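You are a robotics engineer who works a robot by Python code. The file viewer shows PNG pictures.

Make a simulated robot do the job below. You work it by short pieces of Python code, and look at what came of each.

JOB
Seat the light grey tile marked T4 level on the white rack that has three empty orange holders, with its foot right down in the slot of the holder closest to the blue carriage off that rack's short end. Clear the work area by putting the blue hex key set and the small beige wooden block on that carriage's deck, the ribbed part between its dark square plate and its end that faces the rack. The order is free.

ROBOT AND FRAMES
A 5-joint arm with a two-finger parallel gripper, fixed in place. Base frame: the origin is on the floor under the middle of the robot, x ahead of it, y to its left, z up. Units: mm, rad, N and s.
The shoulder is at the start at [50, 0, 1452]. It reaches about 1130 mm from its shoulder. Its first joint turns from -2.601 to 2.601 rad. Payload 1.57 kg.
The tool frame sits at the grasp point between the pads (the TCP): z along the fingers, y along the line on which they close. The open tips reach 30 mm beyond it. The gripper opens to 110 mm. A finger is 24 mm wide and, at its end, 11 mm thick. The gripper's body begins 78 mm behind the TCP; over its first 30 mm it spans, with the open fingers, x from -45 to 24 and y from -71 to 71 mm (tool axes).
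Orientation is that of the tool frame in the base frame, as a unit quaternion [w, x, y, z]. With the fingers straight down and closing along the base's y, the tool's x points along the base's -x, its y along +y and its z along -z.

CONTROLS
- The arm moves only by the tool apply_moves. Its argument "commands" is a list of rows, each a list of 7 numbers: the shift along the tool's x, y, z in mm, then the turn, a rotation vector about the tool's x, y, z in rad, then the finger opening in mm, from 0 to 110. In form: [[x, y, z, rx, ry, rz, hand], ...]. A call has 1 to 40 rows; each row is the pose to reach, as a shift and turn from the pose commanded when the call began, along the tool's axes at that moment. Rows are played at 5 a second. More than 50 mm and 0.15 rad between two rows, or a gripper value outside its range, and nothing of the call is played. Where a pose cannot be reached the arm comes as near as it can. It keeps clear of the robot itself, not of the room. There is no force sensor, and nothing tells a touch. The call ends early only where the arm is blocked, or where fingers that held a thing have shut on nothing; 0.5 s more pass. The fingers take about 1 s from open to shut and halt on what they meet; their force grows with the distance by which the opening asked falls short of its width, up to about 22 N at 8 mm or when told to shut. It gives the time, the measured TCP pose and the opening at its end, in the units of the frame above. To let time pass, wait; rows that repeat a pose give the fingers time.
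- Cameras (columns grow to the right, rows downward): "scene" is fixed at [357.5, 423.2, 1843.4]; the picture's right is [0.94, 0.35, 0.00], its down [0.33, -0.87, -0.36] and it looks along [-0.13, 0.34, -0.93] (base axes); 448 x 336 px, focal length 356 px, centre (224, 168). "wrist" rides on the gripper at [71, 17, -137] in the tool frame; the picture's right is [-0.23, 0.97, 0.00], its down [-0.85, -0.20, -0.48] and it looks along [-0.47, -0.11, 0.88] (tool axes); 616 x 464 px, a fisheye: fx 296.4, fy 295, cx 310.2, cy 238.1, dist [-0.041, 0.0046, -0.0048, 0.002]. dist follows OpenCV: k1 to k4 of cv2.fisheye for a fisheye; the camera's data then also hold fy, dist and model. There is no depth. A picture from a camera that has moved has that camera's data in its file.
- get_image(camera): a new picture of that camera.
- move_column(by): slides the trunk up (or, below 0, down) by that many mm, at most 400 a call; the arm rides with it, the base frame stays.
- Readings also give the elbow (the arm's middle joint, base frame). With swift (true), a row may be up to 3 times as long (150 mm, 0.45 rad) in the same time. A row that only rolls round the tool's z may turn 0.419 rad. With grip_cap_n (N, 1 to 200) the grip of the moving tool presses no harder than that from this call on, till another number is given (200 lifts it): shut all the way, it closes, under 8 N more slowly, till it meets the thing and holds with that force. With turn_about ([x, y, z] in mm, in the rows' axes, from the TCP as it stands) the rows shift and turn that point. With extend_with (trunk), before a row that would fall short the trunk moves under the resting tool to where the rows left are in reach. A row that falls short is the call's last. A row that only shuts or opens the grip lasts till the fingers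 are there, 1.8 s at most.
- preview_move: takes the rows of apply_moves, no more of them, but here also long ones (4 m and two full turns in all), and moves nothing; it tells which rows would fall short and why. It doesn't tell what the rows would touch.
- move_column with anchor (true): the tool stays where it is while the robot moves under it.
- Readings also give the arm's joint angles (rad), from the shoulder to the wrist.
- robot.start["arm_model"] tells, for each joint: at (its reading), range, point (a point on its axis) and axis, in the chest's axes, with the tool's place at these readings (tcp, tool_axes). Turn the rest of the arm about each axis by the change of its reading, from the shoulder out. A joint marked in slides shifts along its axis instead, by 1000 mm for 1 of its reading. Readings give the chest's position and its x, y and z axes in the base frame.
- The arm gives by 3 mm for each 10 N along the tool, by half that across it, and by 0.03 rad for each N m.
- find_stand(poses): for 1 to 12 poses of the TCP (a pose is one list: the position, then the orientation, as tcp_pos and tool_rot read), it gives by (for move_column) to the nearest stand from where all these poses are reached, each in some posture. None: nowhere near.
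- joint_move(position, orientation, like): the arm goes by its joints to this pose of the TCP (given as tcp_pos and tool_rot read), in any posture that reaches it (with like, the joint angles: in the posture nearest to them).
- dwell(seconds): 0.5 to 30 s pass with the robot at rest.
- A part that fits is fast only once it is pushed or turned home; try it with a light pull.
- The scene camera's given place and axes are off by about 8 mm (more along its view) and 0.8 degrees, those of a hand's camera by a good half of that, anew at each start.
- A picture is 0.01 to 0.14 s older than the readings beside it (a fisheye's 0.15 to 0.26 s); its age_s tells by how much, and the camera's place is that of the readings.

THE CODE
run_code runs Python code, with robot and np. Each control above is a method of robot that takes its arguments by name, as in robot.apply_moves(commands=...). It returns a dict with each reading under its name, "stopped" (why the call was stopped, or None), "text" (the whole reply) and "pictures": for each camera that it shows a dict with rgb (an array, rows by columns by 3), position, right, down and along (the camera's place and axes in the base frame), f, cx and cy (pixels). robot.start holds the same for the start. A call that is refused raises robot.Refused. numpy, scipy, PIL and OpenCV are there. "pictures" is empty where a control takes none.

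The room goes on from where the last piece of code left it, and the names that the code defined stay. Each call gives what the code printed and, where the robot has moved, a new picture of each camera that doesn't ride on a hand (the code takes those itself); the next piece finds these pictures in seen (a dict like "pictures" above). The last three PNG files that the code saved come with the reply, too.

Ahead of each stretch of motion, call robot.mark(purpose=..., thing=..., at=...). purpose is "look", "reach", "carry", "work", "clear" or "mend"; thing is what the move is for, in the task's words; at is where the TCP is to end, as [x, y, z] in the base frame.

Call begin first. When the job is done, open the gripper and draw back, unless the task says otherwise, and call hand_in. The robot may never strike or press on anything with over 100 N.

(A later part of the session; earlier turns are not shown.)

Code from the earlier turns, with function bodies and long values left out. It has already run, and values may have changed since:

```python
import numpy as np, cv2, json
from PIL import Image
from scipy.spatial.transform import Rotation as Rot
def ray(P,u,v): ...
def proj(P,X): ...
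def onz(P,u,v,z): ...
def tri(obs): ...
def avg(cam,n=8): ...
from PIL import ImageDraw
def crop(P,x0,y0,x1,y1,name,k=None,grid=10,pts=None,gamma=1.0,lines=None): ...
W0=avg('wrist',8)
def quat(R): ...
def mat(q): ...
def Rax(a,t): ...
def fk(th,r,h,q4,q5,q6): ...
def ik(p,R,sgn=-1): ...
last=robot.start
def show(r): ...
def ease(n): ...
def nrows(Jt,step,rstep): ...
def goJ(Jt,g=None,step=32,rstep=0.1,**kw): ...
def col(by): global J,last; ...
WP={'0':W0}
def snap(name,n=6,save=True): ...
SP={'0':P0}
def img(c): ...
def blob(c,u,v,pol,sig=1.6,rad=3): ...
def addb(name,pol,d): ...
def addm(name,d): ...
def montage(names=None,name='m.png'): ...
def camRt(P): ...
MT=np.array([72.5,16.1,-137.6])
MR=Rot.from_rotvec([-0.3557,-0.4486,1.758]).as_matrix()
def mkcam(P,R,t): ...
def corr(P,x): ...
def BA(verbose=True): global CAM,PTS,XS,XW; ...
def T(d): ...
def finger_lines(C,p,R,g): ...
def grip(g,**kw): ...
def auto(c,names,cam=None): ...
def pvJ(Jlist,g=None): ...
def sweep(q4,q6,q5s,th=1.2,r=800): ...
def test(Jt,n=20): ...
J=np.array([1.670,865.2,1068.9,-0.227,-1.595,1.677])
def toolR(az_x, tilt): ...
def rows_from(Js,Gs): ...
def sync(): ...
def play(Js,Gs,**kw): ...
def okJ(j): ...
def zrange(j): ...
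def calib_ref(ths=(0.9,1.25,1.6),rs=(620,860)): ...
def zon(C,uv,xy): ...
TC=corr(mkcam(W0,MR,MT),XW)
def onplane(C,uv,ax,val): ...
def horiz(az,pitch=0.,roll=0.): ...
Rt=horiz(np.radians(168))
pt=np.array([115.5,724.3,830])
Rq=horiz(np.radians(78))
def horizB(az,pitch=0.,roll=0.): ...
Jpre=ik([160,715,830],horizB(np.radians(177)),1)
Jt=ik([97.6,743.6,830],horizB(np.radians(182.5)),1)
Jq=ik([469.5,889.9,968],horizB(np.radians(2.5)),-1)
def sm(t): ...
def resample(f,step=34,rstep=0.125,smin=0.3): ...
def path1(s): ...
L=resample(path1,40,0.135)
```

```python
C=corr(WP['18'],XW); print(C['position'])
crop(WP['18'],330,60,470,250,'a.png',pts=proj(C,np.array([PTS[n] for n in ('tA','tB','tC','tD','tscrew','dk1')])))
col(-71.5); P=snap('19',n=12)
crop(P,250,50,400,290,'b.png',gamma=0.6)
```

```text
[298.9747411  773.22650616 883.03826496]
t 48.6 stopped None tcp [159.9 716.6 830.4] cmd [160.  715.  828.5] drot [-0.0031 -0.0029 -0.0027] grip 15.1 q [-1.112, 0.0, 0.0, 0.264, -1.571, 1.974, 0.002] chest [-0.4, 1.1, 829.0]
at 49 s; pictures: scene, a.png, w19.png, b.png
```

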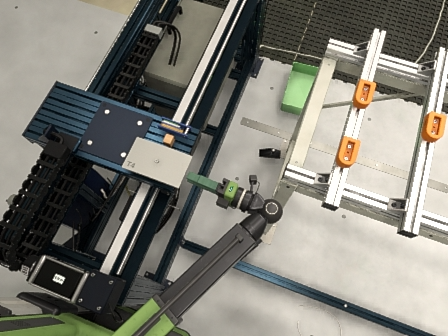

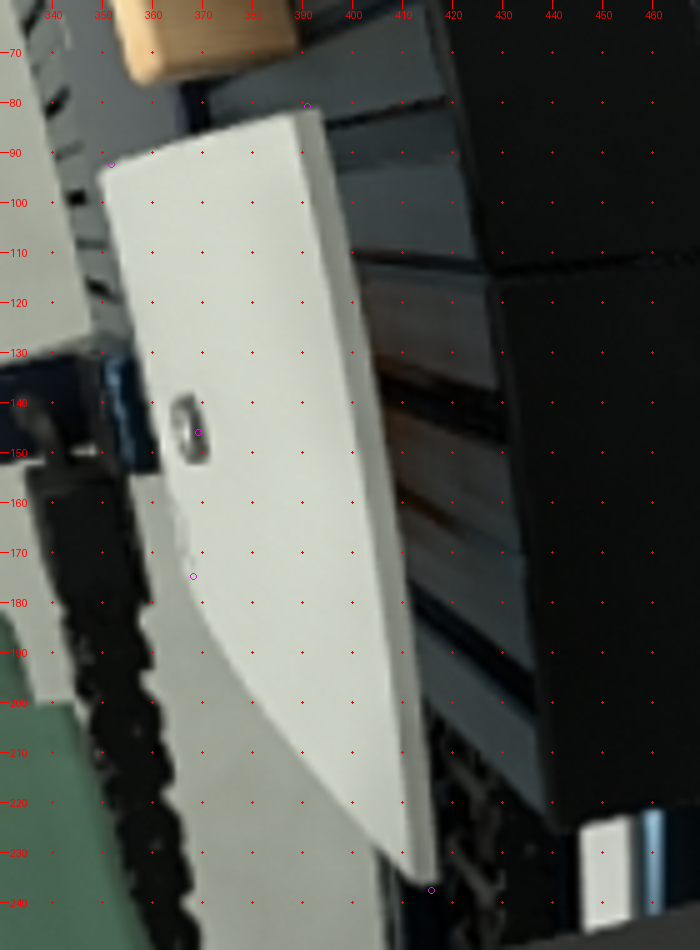

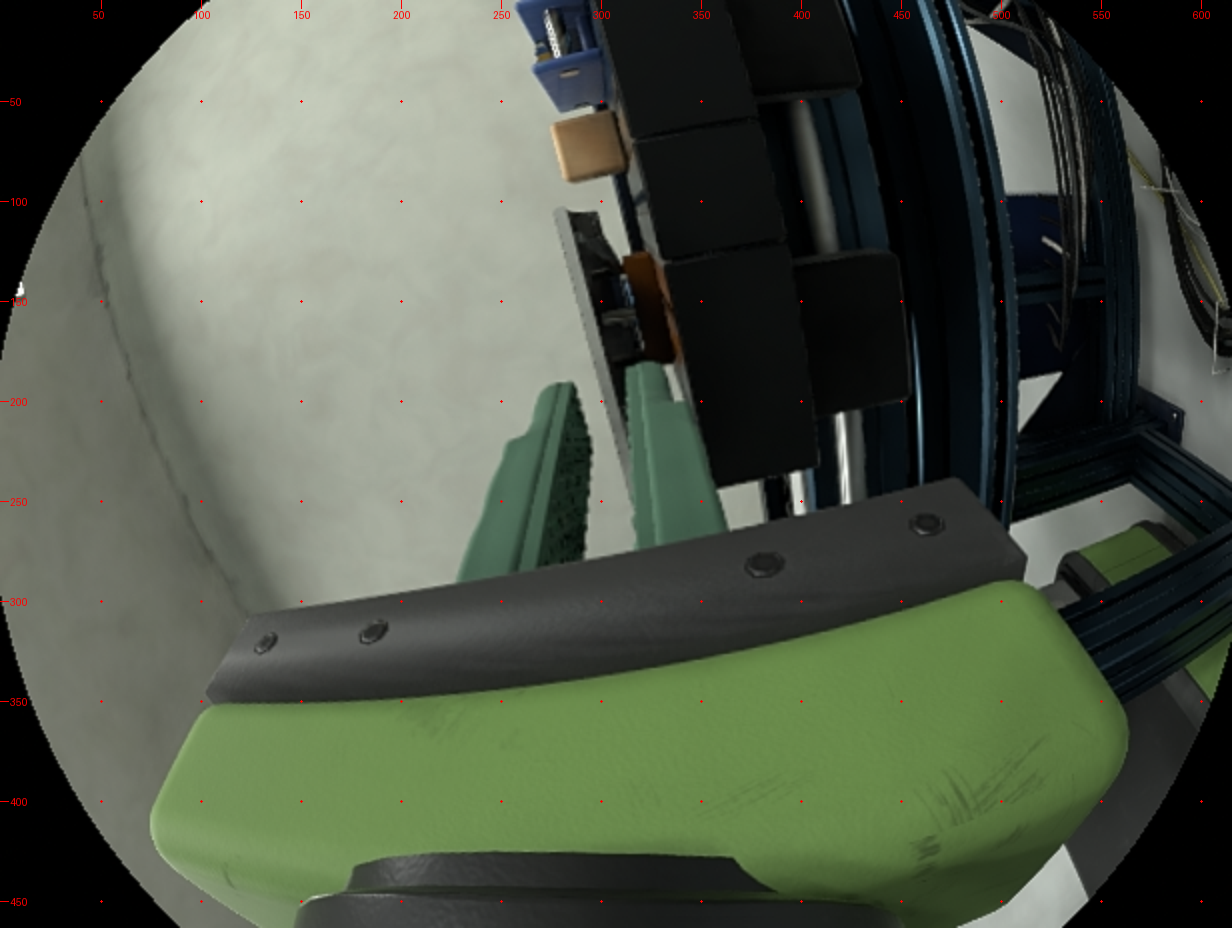

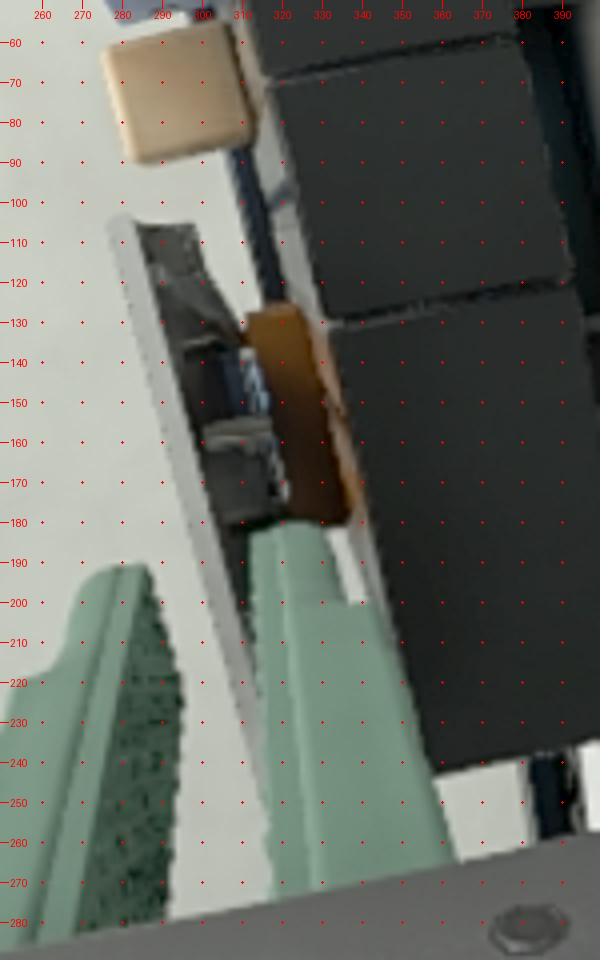

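```python
def rect(P,C,center,f,w,h,name,gamma=1.,pts=None,lines=None,up=(0,0,1)):
    o=np.array(C['position']); a=np.array(center,float)-o; a/=np.linalg.norm(a); r=np.cross(a,up); r/=np.linalg.norm(r); d=np.cross(a,r)
    U,V=np.meshgrid(np.arange(w)-w/2,np.arange(h)-h/2); X=o+(a*f+U[...,None]*r+V[...,None]*d)
    m=proj(C,X).astype(np.float32); im=cv2.remap(P['rgb'],m[...,0],m[...,1],cv2.INTER_CUBIC); im=(255*(im/255.)**gamma).astype(np.uint8)
    V=dict(position=o,right=r,down=d,along=a,f=f,cx=w/2,cy=h/2)
    im=Image.fromarray(im); dr=ImageDraw.Draw(im)
    for u in range(0,w,100): dr.text((u,0),'|%d'%u,fill=(255,0,0))
    for v in range(100,h,100): dr.text((0,v-5),'-%d'%v,fill=(255,0,0))
    if pts is not None:
        for p in pts:
            x,y=proj(V,p); dr.ellipse([x-3,y-3,x+3,y+3],outline=(255,0,255))
    if lines is not None:
        for Ln in lines: dr.line([tuple(proj(V,p)) for p in Ln],fill=(0,255,255))
    im.save(name); return V
C19=corr(WP['19'],XW)
V19=rect(WP['19'],C19,[60,735,815],2200,1300,500,'a.png',gamma=0.5,pts=[PTS[n] for n in ('tA','tB','tC','tD')]+[[9.4,778.6,821.5],[39.6,779,821.5]])
V18=rect(WP['18'],corr(WP['18'],XW),[60,735,815],2000,1300,700,'b.png',gamma=0.6)
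```

```text
at 49 s; pictures: a.png, b.png
```

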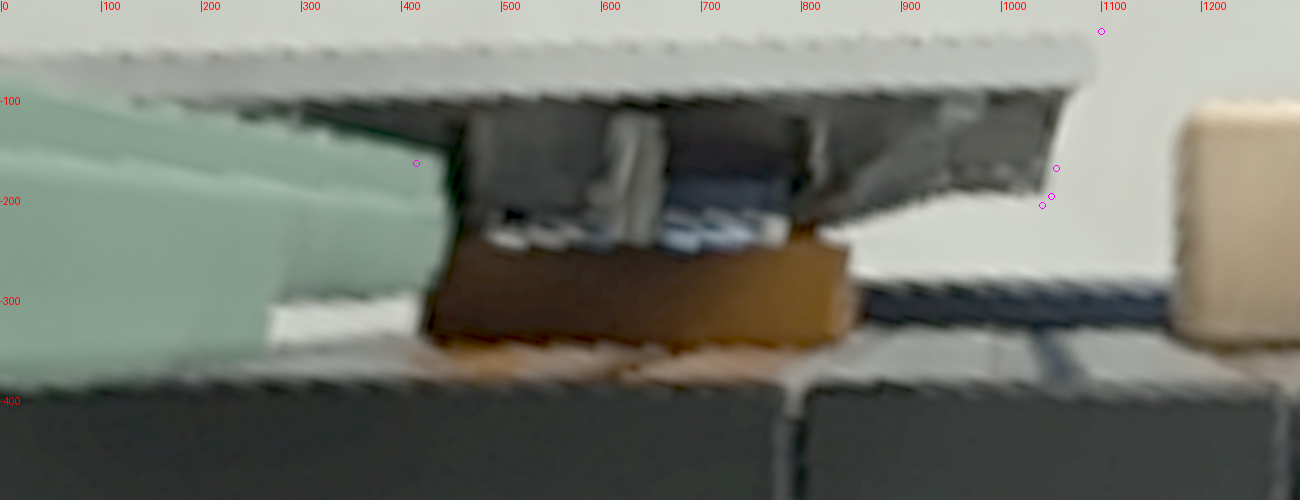

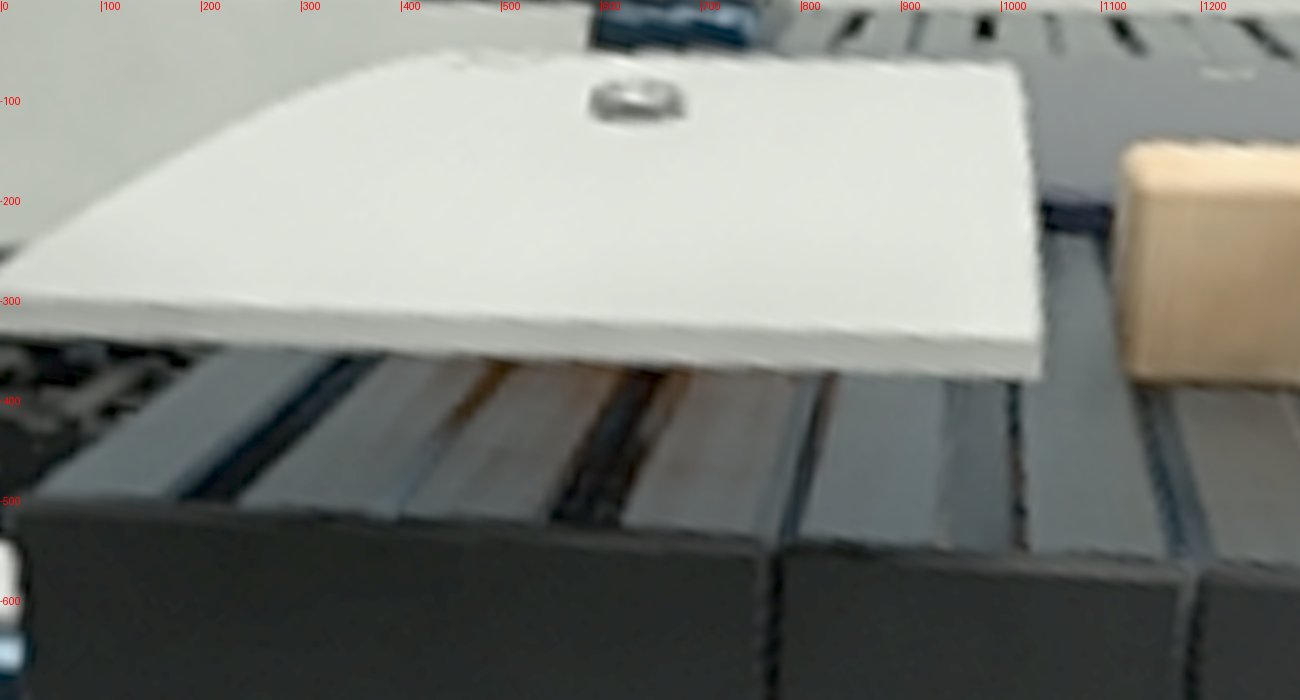

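```python
P=WP['19']; R,t=camRt(C19); Rm,tm=camRt(TC); Rtool=R@Rm.T; ptool=t-Rtool@tm; print(ptool,Rtool.round(4))
for uv in [(1088,37),(1088,87),(600,44),(600,93),(150,54),(150,99)]:
    X=onplane(V19,uv,0,117.6); print(uv,X.round(1),(Rtool.T@(X-ptool)).round(1))
for uv in [(425,340),(850,350),(445,250),(848,245),(640,345)]:
    X=onplane(V19,uv,0,31); print('foot',uv,X.round(1))
for uv in [(300,374),(900,388)]:
    X=onplane(V19,uv,0,100); print('deck',uv,X.round(1))
```

```text
[157.03463448 714.68022685 828.95720512] [[ 0.0564 -0.0001 -0.9984]
 [ 0.9984 -0.0006  0.0564]
 [-0.0007 -1.      0.0001]]
(1088, 37) [117.6 780.2 831.2] [63.2 -2.3 43.1]
(1088, 87) [117.6 780.2 827.1] [63.2  1.8 43.1]
(600, 44) [117.6 739.9 831.3] [23.  -2.4 40.8]
(600, 93) [117.6 739.9 827.2] [23.   1.7 40.8]
(150, 54) [117.6 700.1 831.2] [-16.7  -2.2  38.6]
(150, 99) [117.6 700.2 827.2] [-16.7   1.7  38.6]
foot (425, 340) [ 31.  701.8 804.3]
foot (850, 350) [ 31.  755.  803.3]
foot (445, 250) [ 31.  704.3 815.6]
foot (848, 245) [ 31.  754.8 816. ]
foot (640, 345) [ 31.  729.1 803.8]
deck (300, 374) [100.  708.  802.7]
deck (900, 388) [100.  764.2 801.8]
at 49 s; pictures: none, as the robot has not moved
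```

```python
robot.mark(purpose='reach',thing='light grey tile marked T4',at=[97.6,743.6,829])
Jm=ik([126,738,830],horizB(np.radians(180)),1); print(Jm)
goJ(Jm,step=12); P=snap('20',n=10,save=False); C20=corr(P,XW)
V20=rect(P,C20,[60,735,815],1900,1300,500,'a.png',gamma=0.5)
```

```text
[  1.16898307 801.86592395 830.          -1.57079633   1.97260959   0.        ]
t 49.9 stopped None tcp [126.1 739.2 829.3] cmd [126.  738.  828.5] drot [-0.003 -0.003  0.003] grip 15.1 q [-1.169, 0.0, 0.0, 0.283, -1.574, 1.974, 0.002] chest [-0.4, 1.2, 829.2]
at 50 s; pictures: scene, a.png
```

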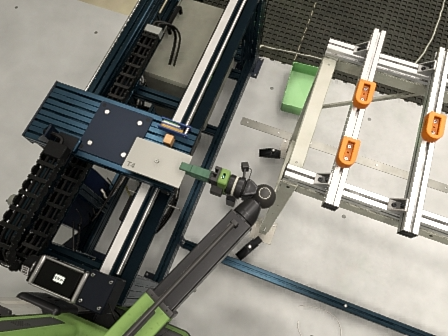

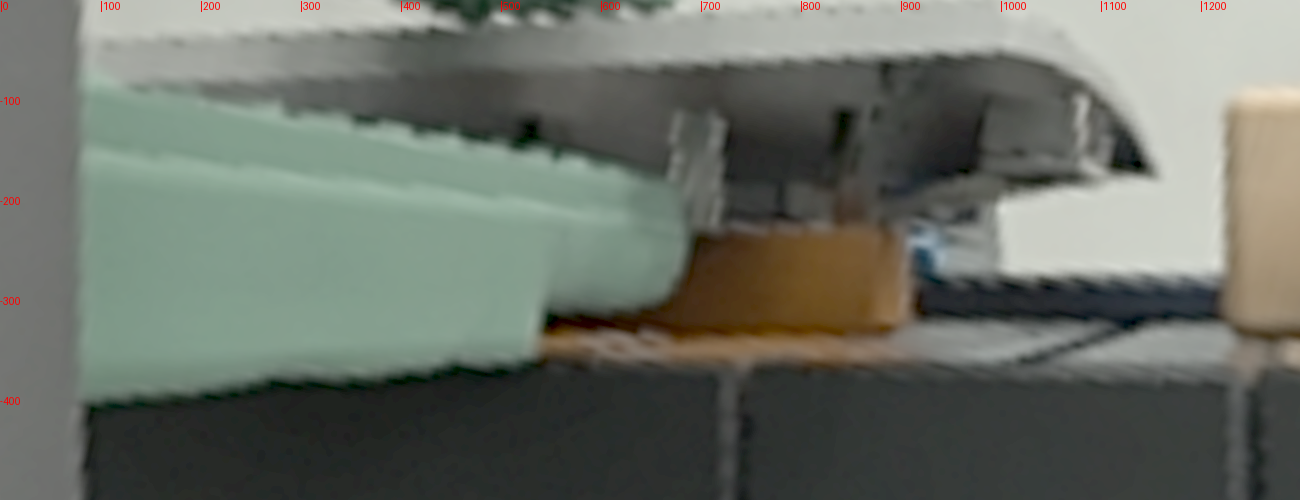

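```python
Jt=ik([99,743.6,830],horizB(np.radians(182.5)),1)
goJ(Jt,step=9); P=snap('21',n=10,save=False); C21=corr(P,XW); SP['21']=avg('scene',8)
V21=rect(P,C21,[50,740,815],1700,1300,500,'a.png',gamma=0.5)
if not last['stopped']:
    grip(0); P=snap('22',n=10,save=False); SP['22']=avg('scene',8)
    V22=rect(P,C21,[50,740,815],1700,1300,500,'b.png',gamma=0.5)
```

```text
t 51.1 stopped None tcp [ 97.6 744.1 829.1] cmd [ 99.  743.6 828.5] drot [ 0.0001 -0.004   0.0004] grip 15.2 q [-1.208, 0.0, 0.0, 0.288, -1.574, 1.977, 0.002] chest [-0.4, 1.2, 829.2]
t 51.7 stopped None tcp [ 96.2 744.4 833.9] cmd [ 99.  743.6 828.5] drot [-0.0015  0.021  -0.0006] grip 4.8 q [-1.211, 0.0, 0.0, 0.288, -1.55, 1.976, 0.01] chest [-0.6, 0.8, 829.3]
at 52 s; pictures: scene, a.png, b.png
```

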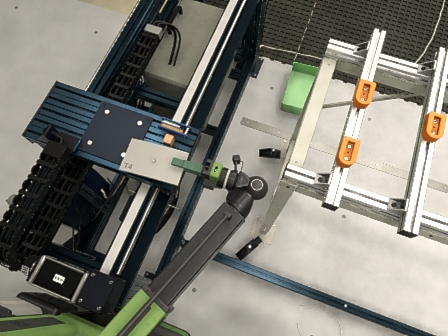

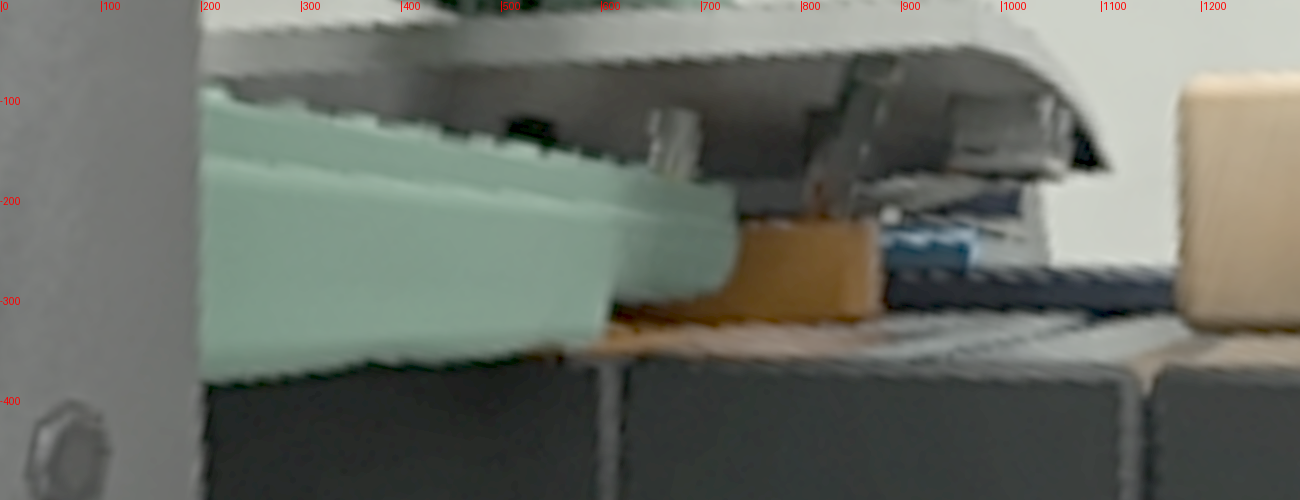

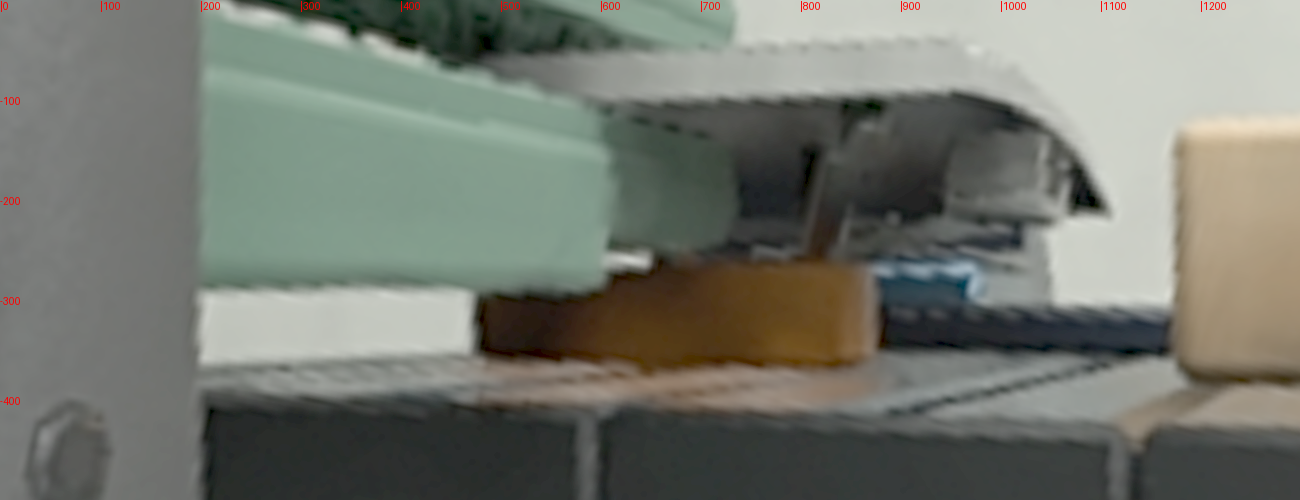

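```python
robot.mark(purpose='carry',thing='light grey tile marked T4',at=[469,890,970])
col(40); P=snap('23',n=12); SP['23']=avg('scene',8)
V23=rect(P,C21,[50,740,815],1700,1300,700,'b.png',gamma=0.6)
```

```text
t 52.7 stopped None tcp [ 97.9 746.8 868.3] cmd [ 99.  743.6 868.5] drot [-0.0028 -0.0091  0.0034] grip 3.9 q [-1.21, 0.0, 0.0, 0.288, -1.58, 1.977, 0.0] chest [0.0, 1.1, 869.9]
at 53 s; pictures: scene, w23.png, b.png
```

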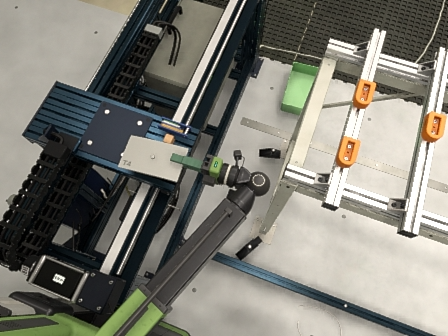

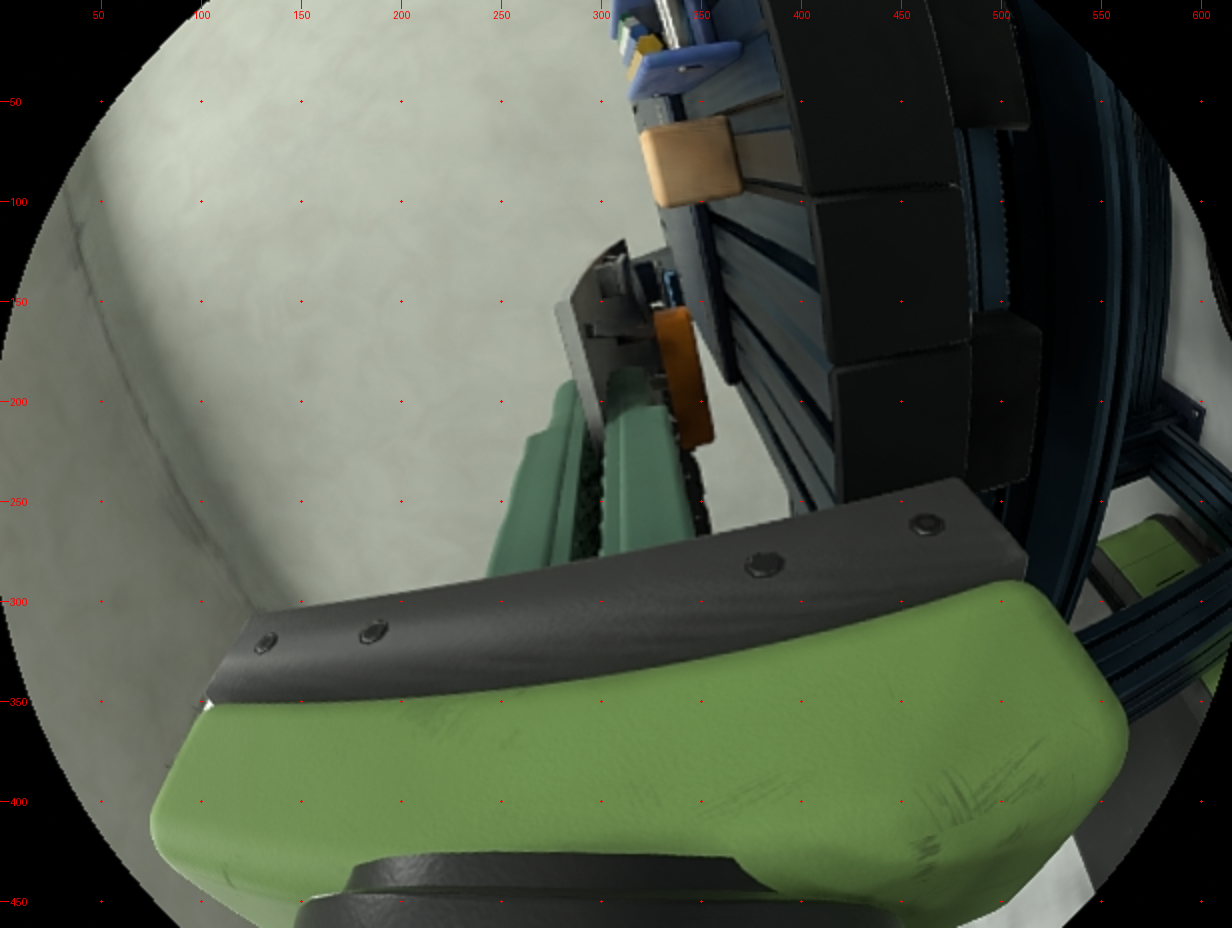

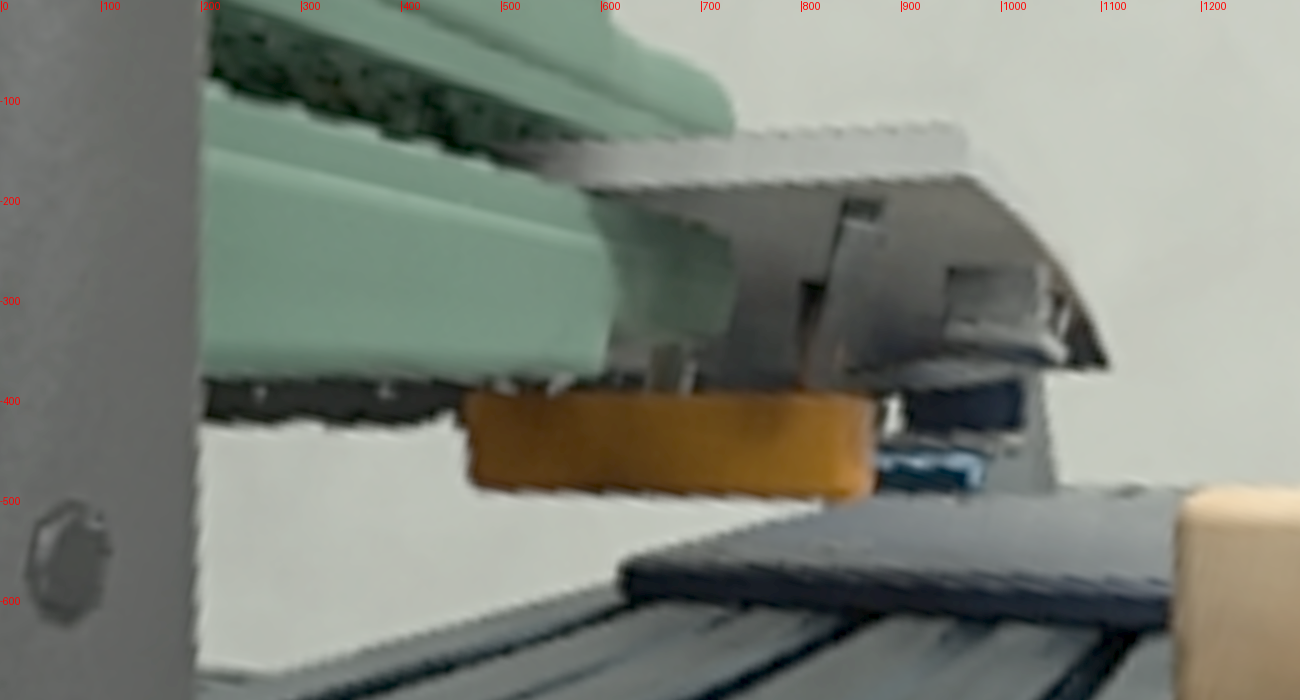

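```python
def ortho(c,z,cx,cy,hw,hh,k=8,P=None,C=None):
    xs=cx+(np.arange(2*hw*k)-hw*k)/k; ys=cy-(np.arange(2*hh*k)-hh*k)/k
    X,Y=np.meshgrid(xs,ys); m=proj(C or CAM[c],np.stack([X,Y,np.full_like(X,z)],-1)).astype(np.float32)
    im=cv2.remap((P or img(c))['rgb'],m[...,0],m[...,1],cv2.INTER_CUBIC)
    for x in range(-hw//10*10,hw+1,10):
        for y in range(-hh//10*10,hh+1,10): cv2.circle(im,((x+hw)*k,(y+hh)*k),1,(0,0,255),-1)
    cv2.putText(im,'%s z%g'%(c,z),(2,14),0,0.5,(0,0,255)); return im
Image.fromarray(np.hstack([ortho(c,954,544.5,906.3,28,52,7) for c in ('3','4','5','s0')])).save('a.png')
crop(WP['5'],410,115,555,225,'b.png'); crop(WP['3'],350,185,440,260,'c.png')
```

```text
at 53 s; pictures: a.png, b.png, c.png
```

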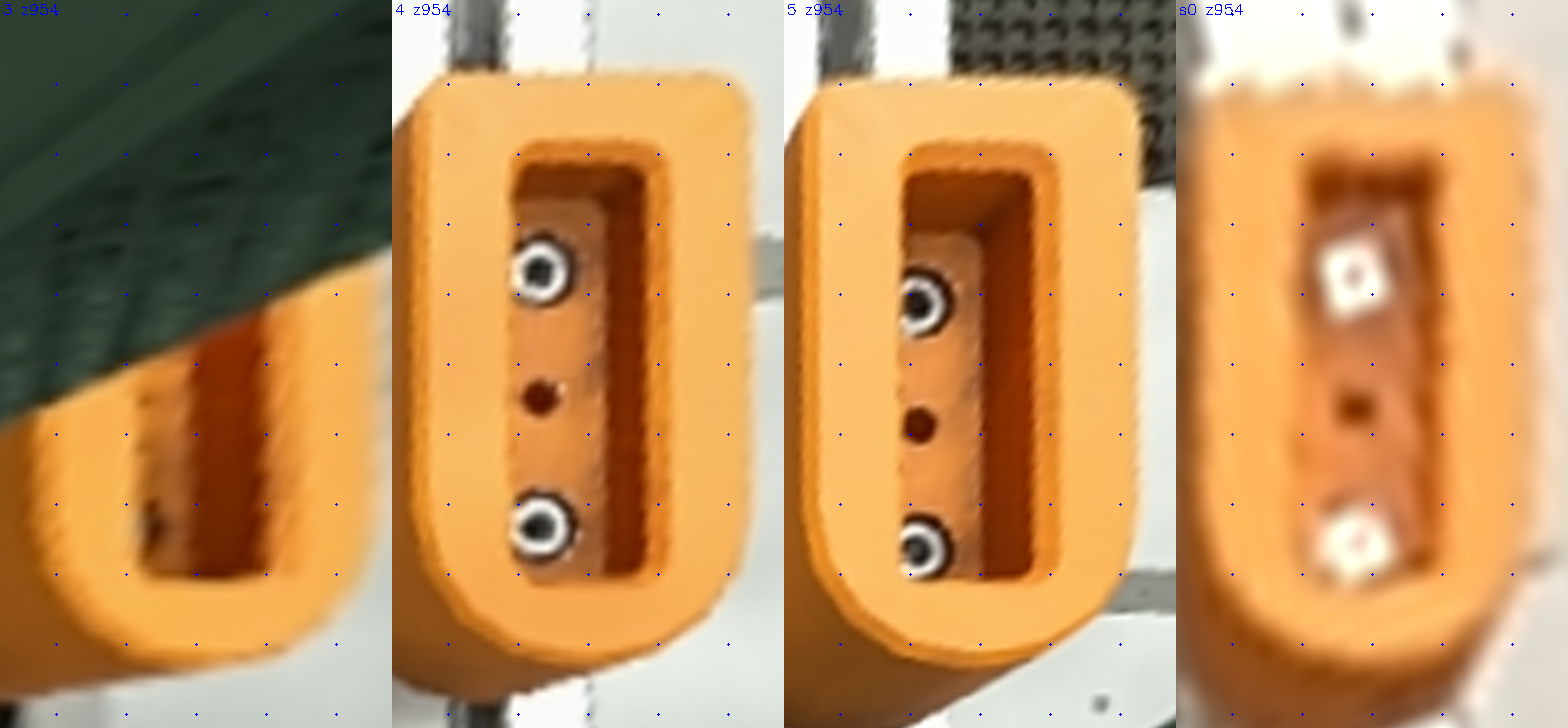

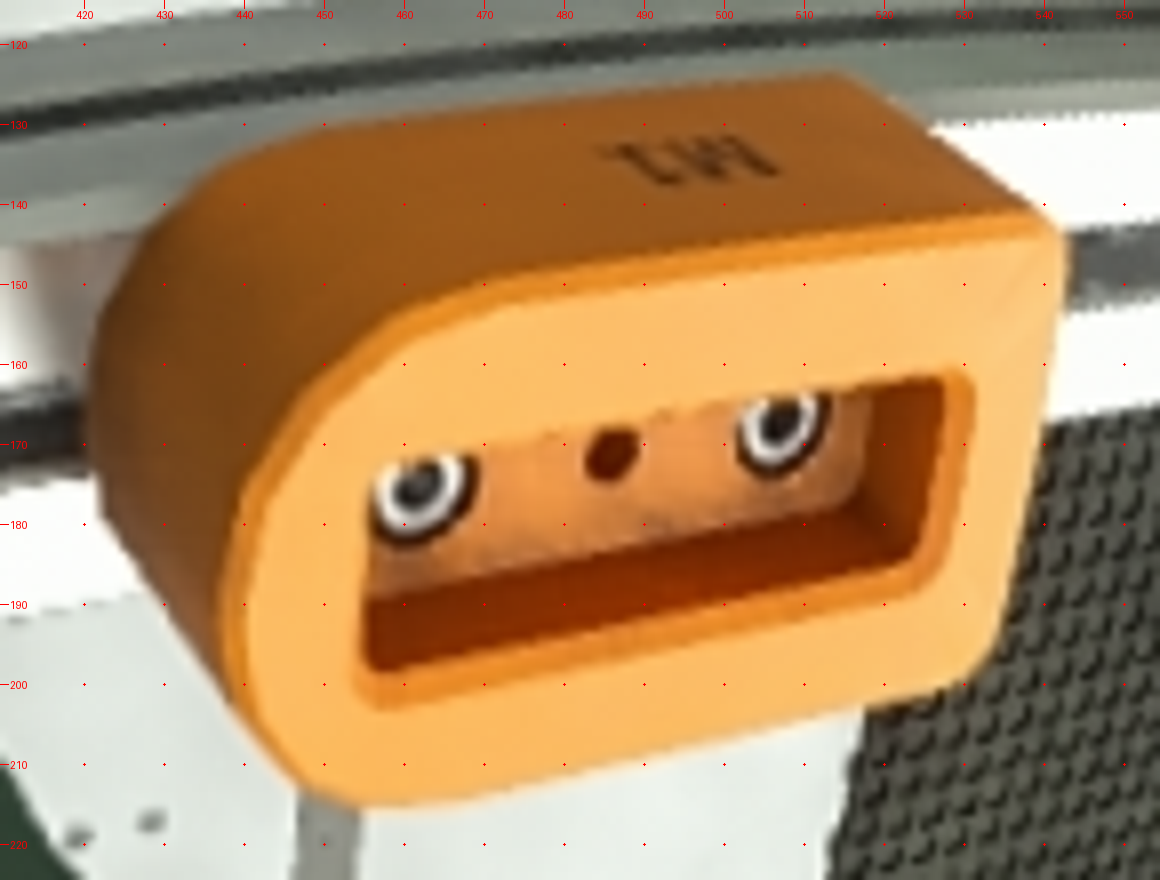

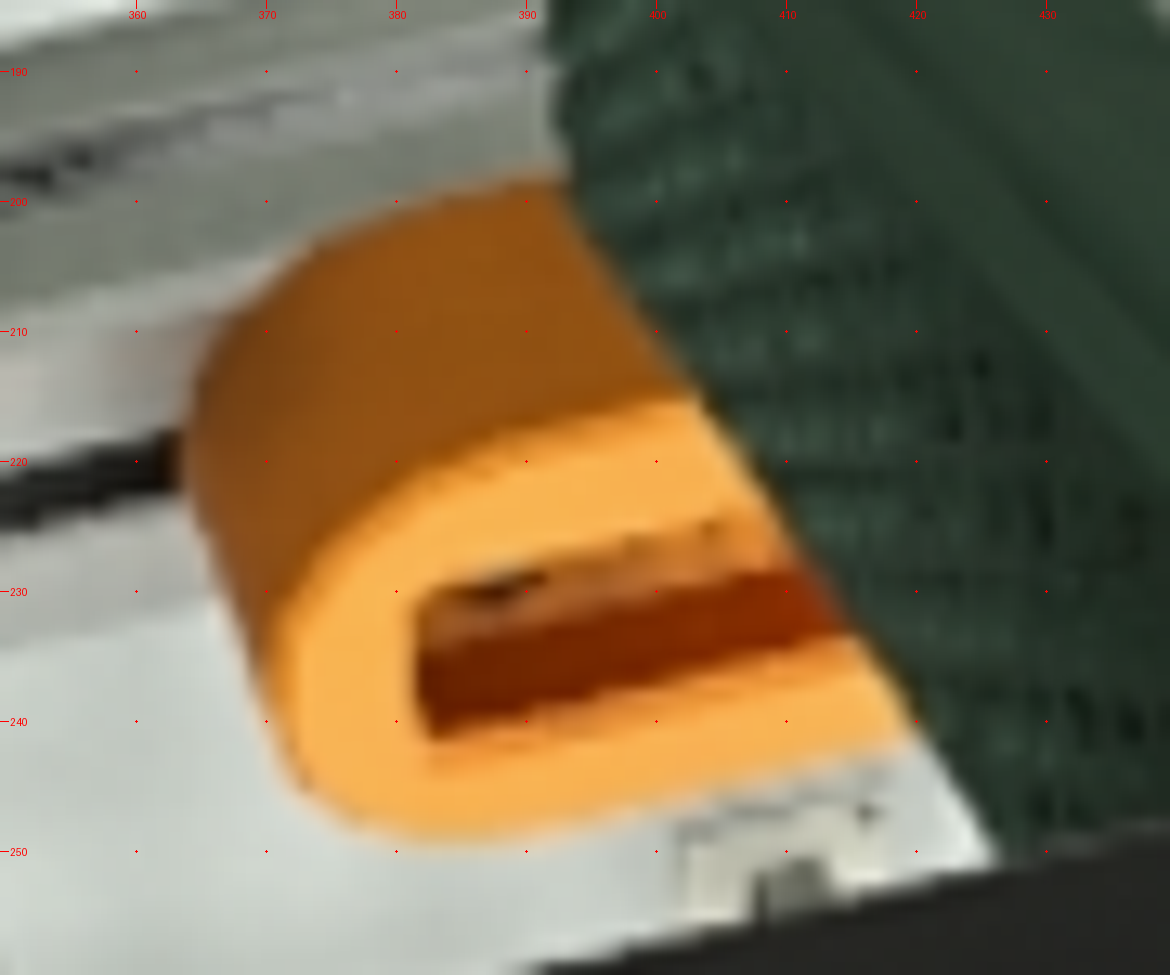

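```python
FT=np.array([-14.2,35.1,74.3])
Rpl=Rax([0,1,0],-np.radians(4.9))@horizB(np.radians(2.55)); ppl=np.array([544.6,906.3,941.4])-Rpl@FT
Jpl=ik(ppl,Rpl,-1); print(ppl,Jpl)
def path2(s,h=None):
    j=J+(Jpl-J)*s; j[2]=J[2] if h is None else h; w=sm((s-0.63)/0.25); j[3]=J[3]+(Jpl[3]-J[3])*w; j[5]=J[5]+(Jpl[5]-J[5])*w; return j
L=resample(lambda s:path2(s,992),34,0.105); print(len(L))
tp=np.array([FT+[d,0,0] for d in (-28,28)]+[[-14+d,20,172] for d in (-55,55)]+[[-14+d,4,-18] for d in (-55,55)]+[[0,75,-80]])
lo=min((p+R@q)[2] for p,R in (fk(*j) for j in L) for q in tp if (p+R@q)[0]>505); print('lowest over rack',lo)
print(pvJ(resample(path2,34,0.105)))
```

```text
[468.27618139 888.80836467 970.08549123] [  1.3675644  896.67355875 949.77639401  -1.65891304  -1.32381856   0.01778064]
33
lowest over rack 972.0235399213302
every row is in reach
at 53 s; pictures: scene
```

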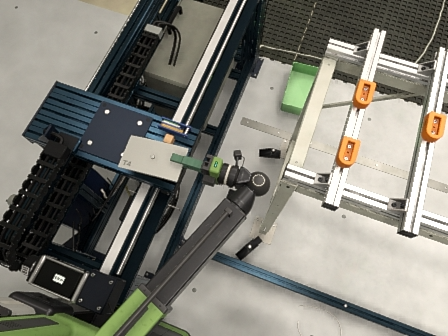

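```python
robot.mark(purpose='carry',thing='light grey tile marked T4',at=ppl.round().tolist())
col(992-J[2])
L=resample(path2,34,0.105); play(L,[0]*len(L))
P=snap('24',n=12); SP['24']=avg('scene',12); C24=corr(P,XW)
V24=rect(P,C24,[540,906,965],1700,1300,800,'b.png',gamma=0.7)
crop(SP['24'],270,95,410,200,'a.png')
```

```text
t 54.6 stopped None tcp [ 98.  744.1 992.5] cmd [ 99.  743.6 992. ] drot [ 0.0001 -0.004   0.0004] grip 3.9 q [-1.21, 0.0, 0.0, 0.288, -1.574, 1.977, -0.002] chest [-0.2, -0.1, 992.4]
t 61.8 stopped None tcp [ 465.8  888.4 1013.4] cmd [ 468.3  888.8 1012.3] drot [-0.0023  0.0114 -0.0006] grip 3.9 q [-1.368, 0.0, 0.0, 0.375, -1.649, -1.323, 0.014] chest [-0.0, -0.3, 995.5]
at 62 s; pictures: scene, w24.png, b.png, a.png
```

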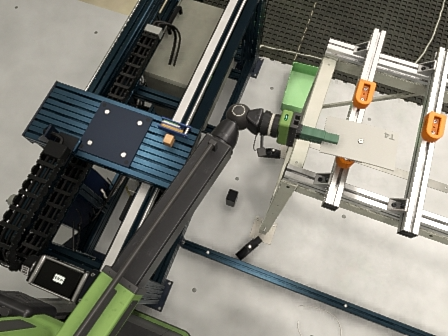

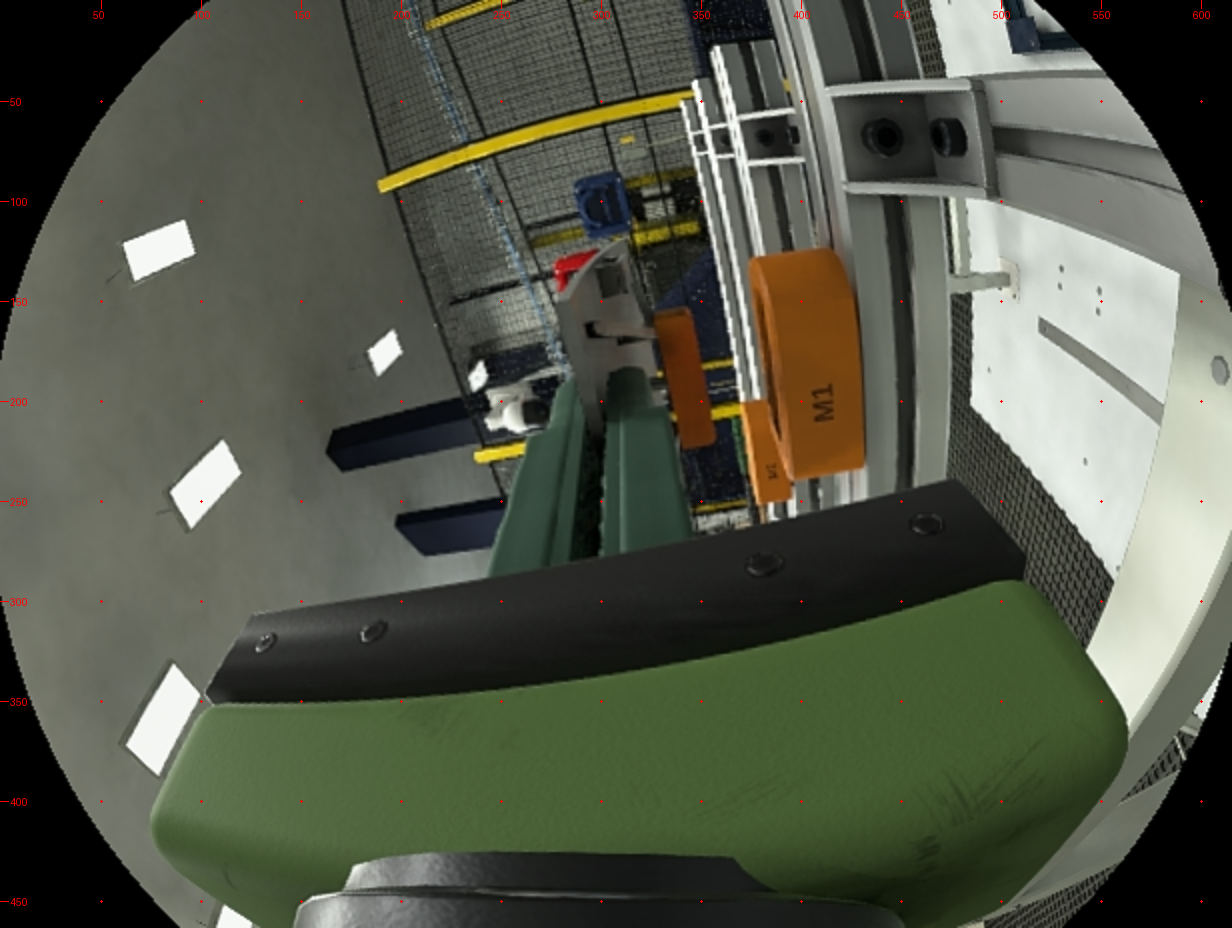

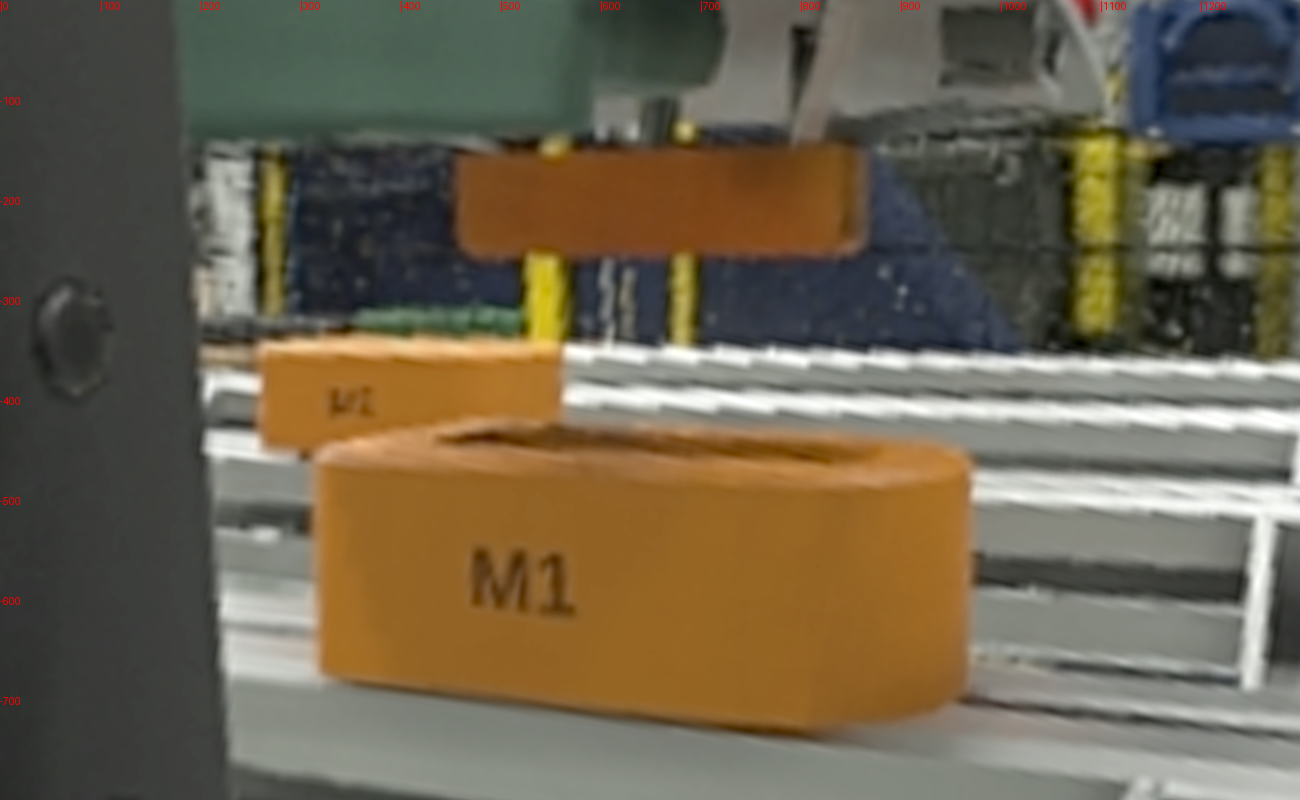

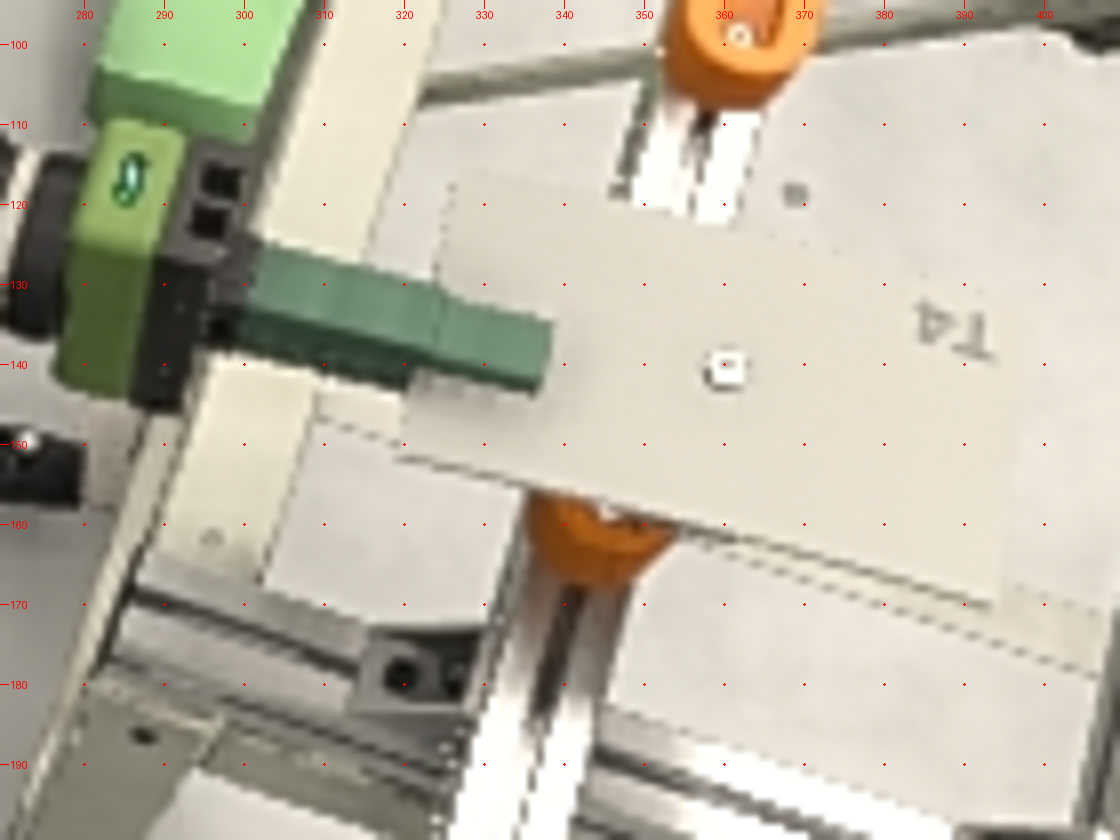

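```python
def rrect(cx,cy,hx,hy,r,z):
    P=[]
    for sx,sy,a0 in ((1,1,0),(-1,1,90),(-1,-1,180),(1,-1,270)):
        for a in np.radians(np.linspace(a0,a0+90,6)): P.append([cx+sx*(hx-r)+r*np.cos(a),cy+sy*(hy-r)+r*np.sin(a),z])
    return np.array(P+P[:1])
def holder(z,ins=0):
    r=rrect(544.5,906.3,24-ins,42.5-ins,6,z)[:12].tolist()
    for a in np.radians(np.linspace(180,360,17)): r.append([544.5+(24-ins)*np.cos(a),887.3+(24-ins)*np.sin(a),z])
    return np.array(r+r[:1])
HL=[rrect(544.6,906.3,11.7,31.8,4,954),rrect(544.6,906.3,9.2,29.3,2.5,951.5),holder(952.5),holder(929.5)]
# foot as it stood on the deck
FL0=[rrect(22.6,727.2,8,27,3,803.8),rrect(22.6,727.2,8,27,3,816)]
rect(WP['19'],C19,[30,730,812],3200,1300,400,'t1.png',gamma=0.5,lines=FL0,pts=[PTS[n] for n in ('tB','tC')])
R21,t21=camRt(C21); Rt21=R21@Rm.T; p21=t21-Rt21@tm
R24,t24=camRt(C24); Rt24=R24@Rm.T; p24=t24-Rt24@tm; print(p21,p24,p24+Rt24@FT)
Rrel=Rt24@Rpl.T@Rax([0,1,0],-np.radians(0.35)); print(Rot.from_matrix(Rrel).as_rotvec())
FL=[(f-[22.6,727.2,803.5])@Rrel.T+p24+Rt24@FT for f in FL0]
V24=rect(WP['24'],C24,[540,906,965],2200,1300,900,'t2.png',gamma=0.7,lines=HL+FL)
uv=blob('s24',360.3,140.6,1,1.8); print(uv,onz(CAM['s0'],*uv,1019).round(1))
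Q=dict(SP['24']); a=Q['rgb'].astype(float); d=(a[...,0]-a[...,2]); Q['rgb']=np.clip(np.stack([(a.mean(2)-190)*5,(d-0)*7,(d-0)*7],-1),0,255).astype(np.uint8)
crop(Q,305,105,410,185,'c.png',lines=[[proj(CAM['s0'],[544.6+x,906.3+y,1011.5+6*(1-(x/95)**2)]) for x,y in [(x,55) for x in range(-95,96,19)]+[(x,-55) for x in range(95,-96,-19)]+[(-95,55)]]])
```

```text
[ 96.32305499 745.17063954 829.17644746] [ 466.08395141  890.61823955 1011.87349664] [542.0746544  908.28551654 982.42149531]
[-0.00209523  0.00347026  0.00311605]
(np.float64(360.86), np.float64(140.3)) [ 553.6  909.5 1019. ]
at 62 s; pictures: t1.png, t2.png, c.png
```

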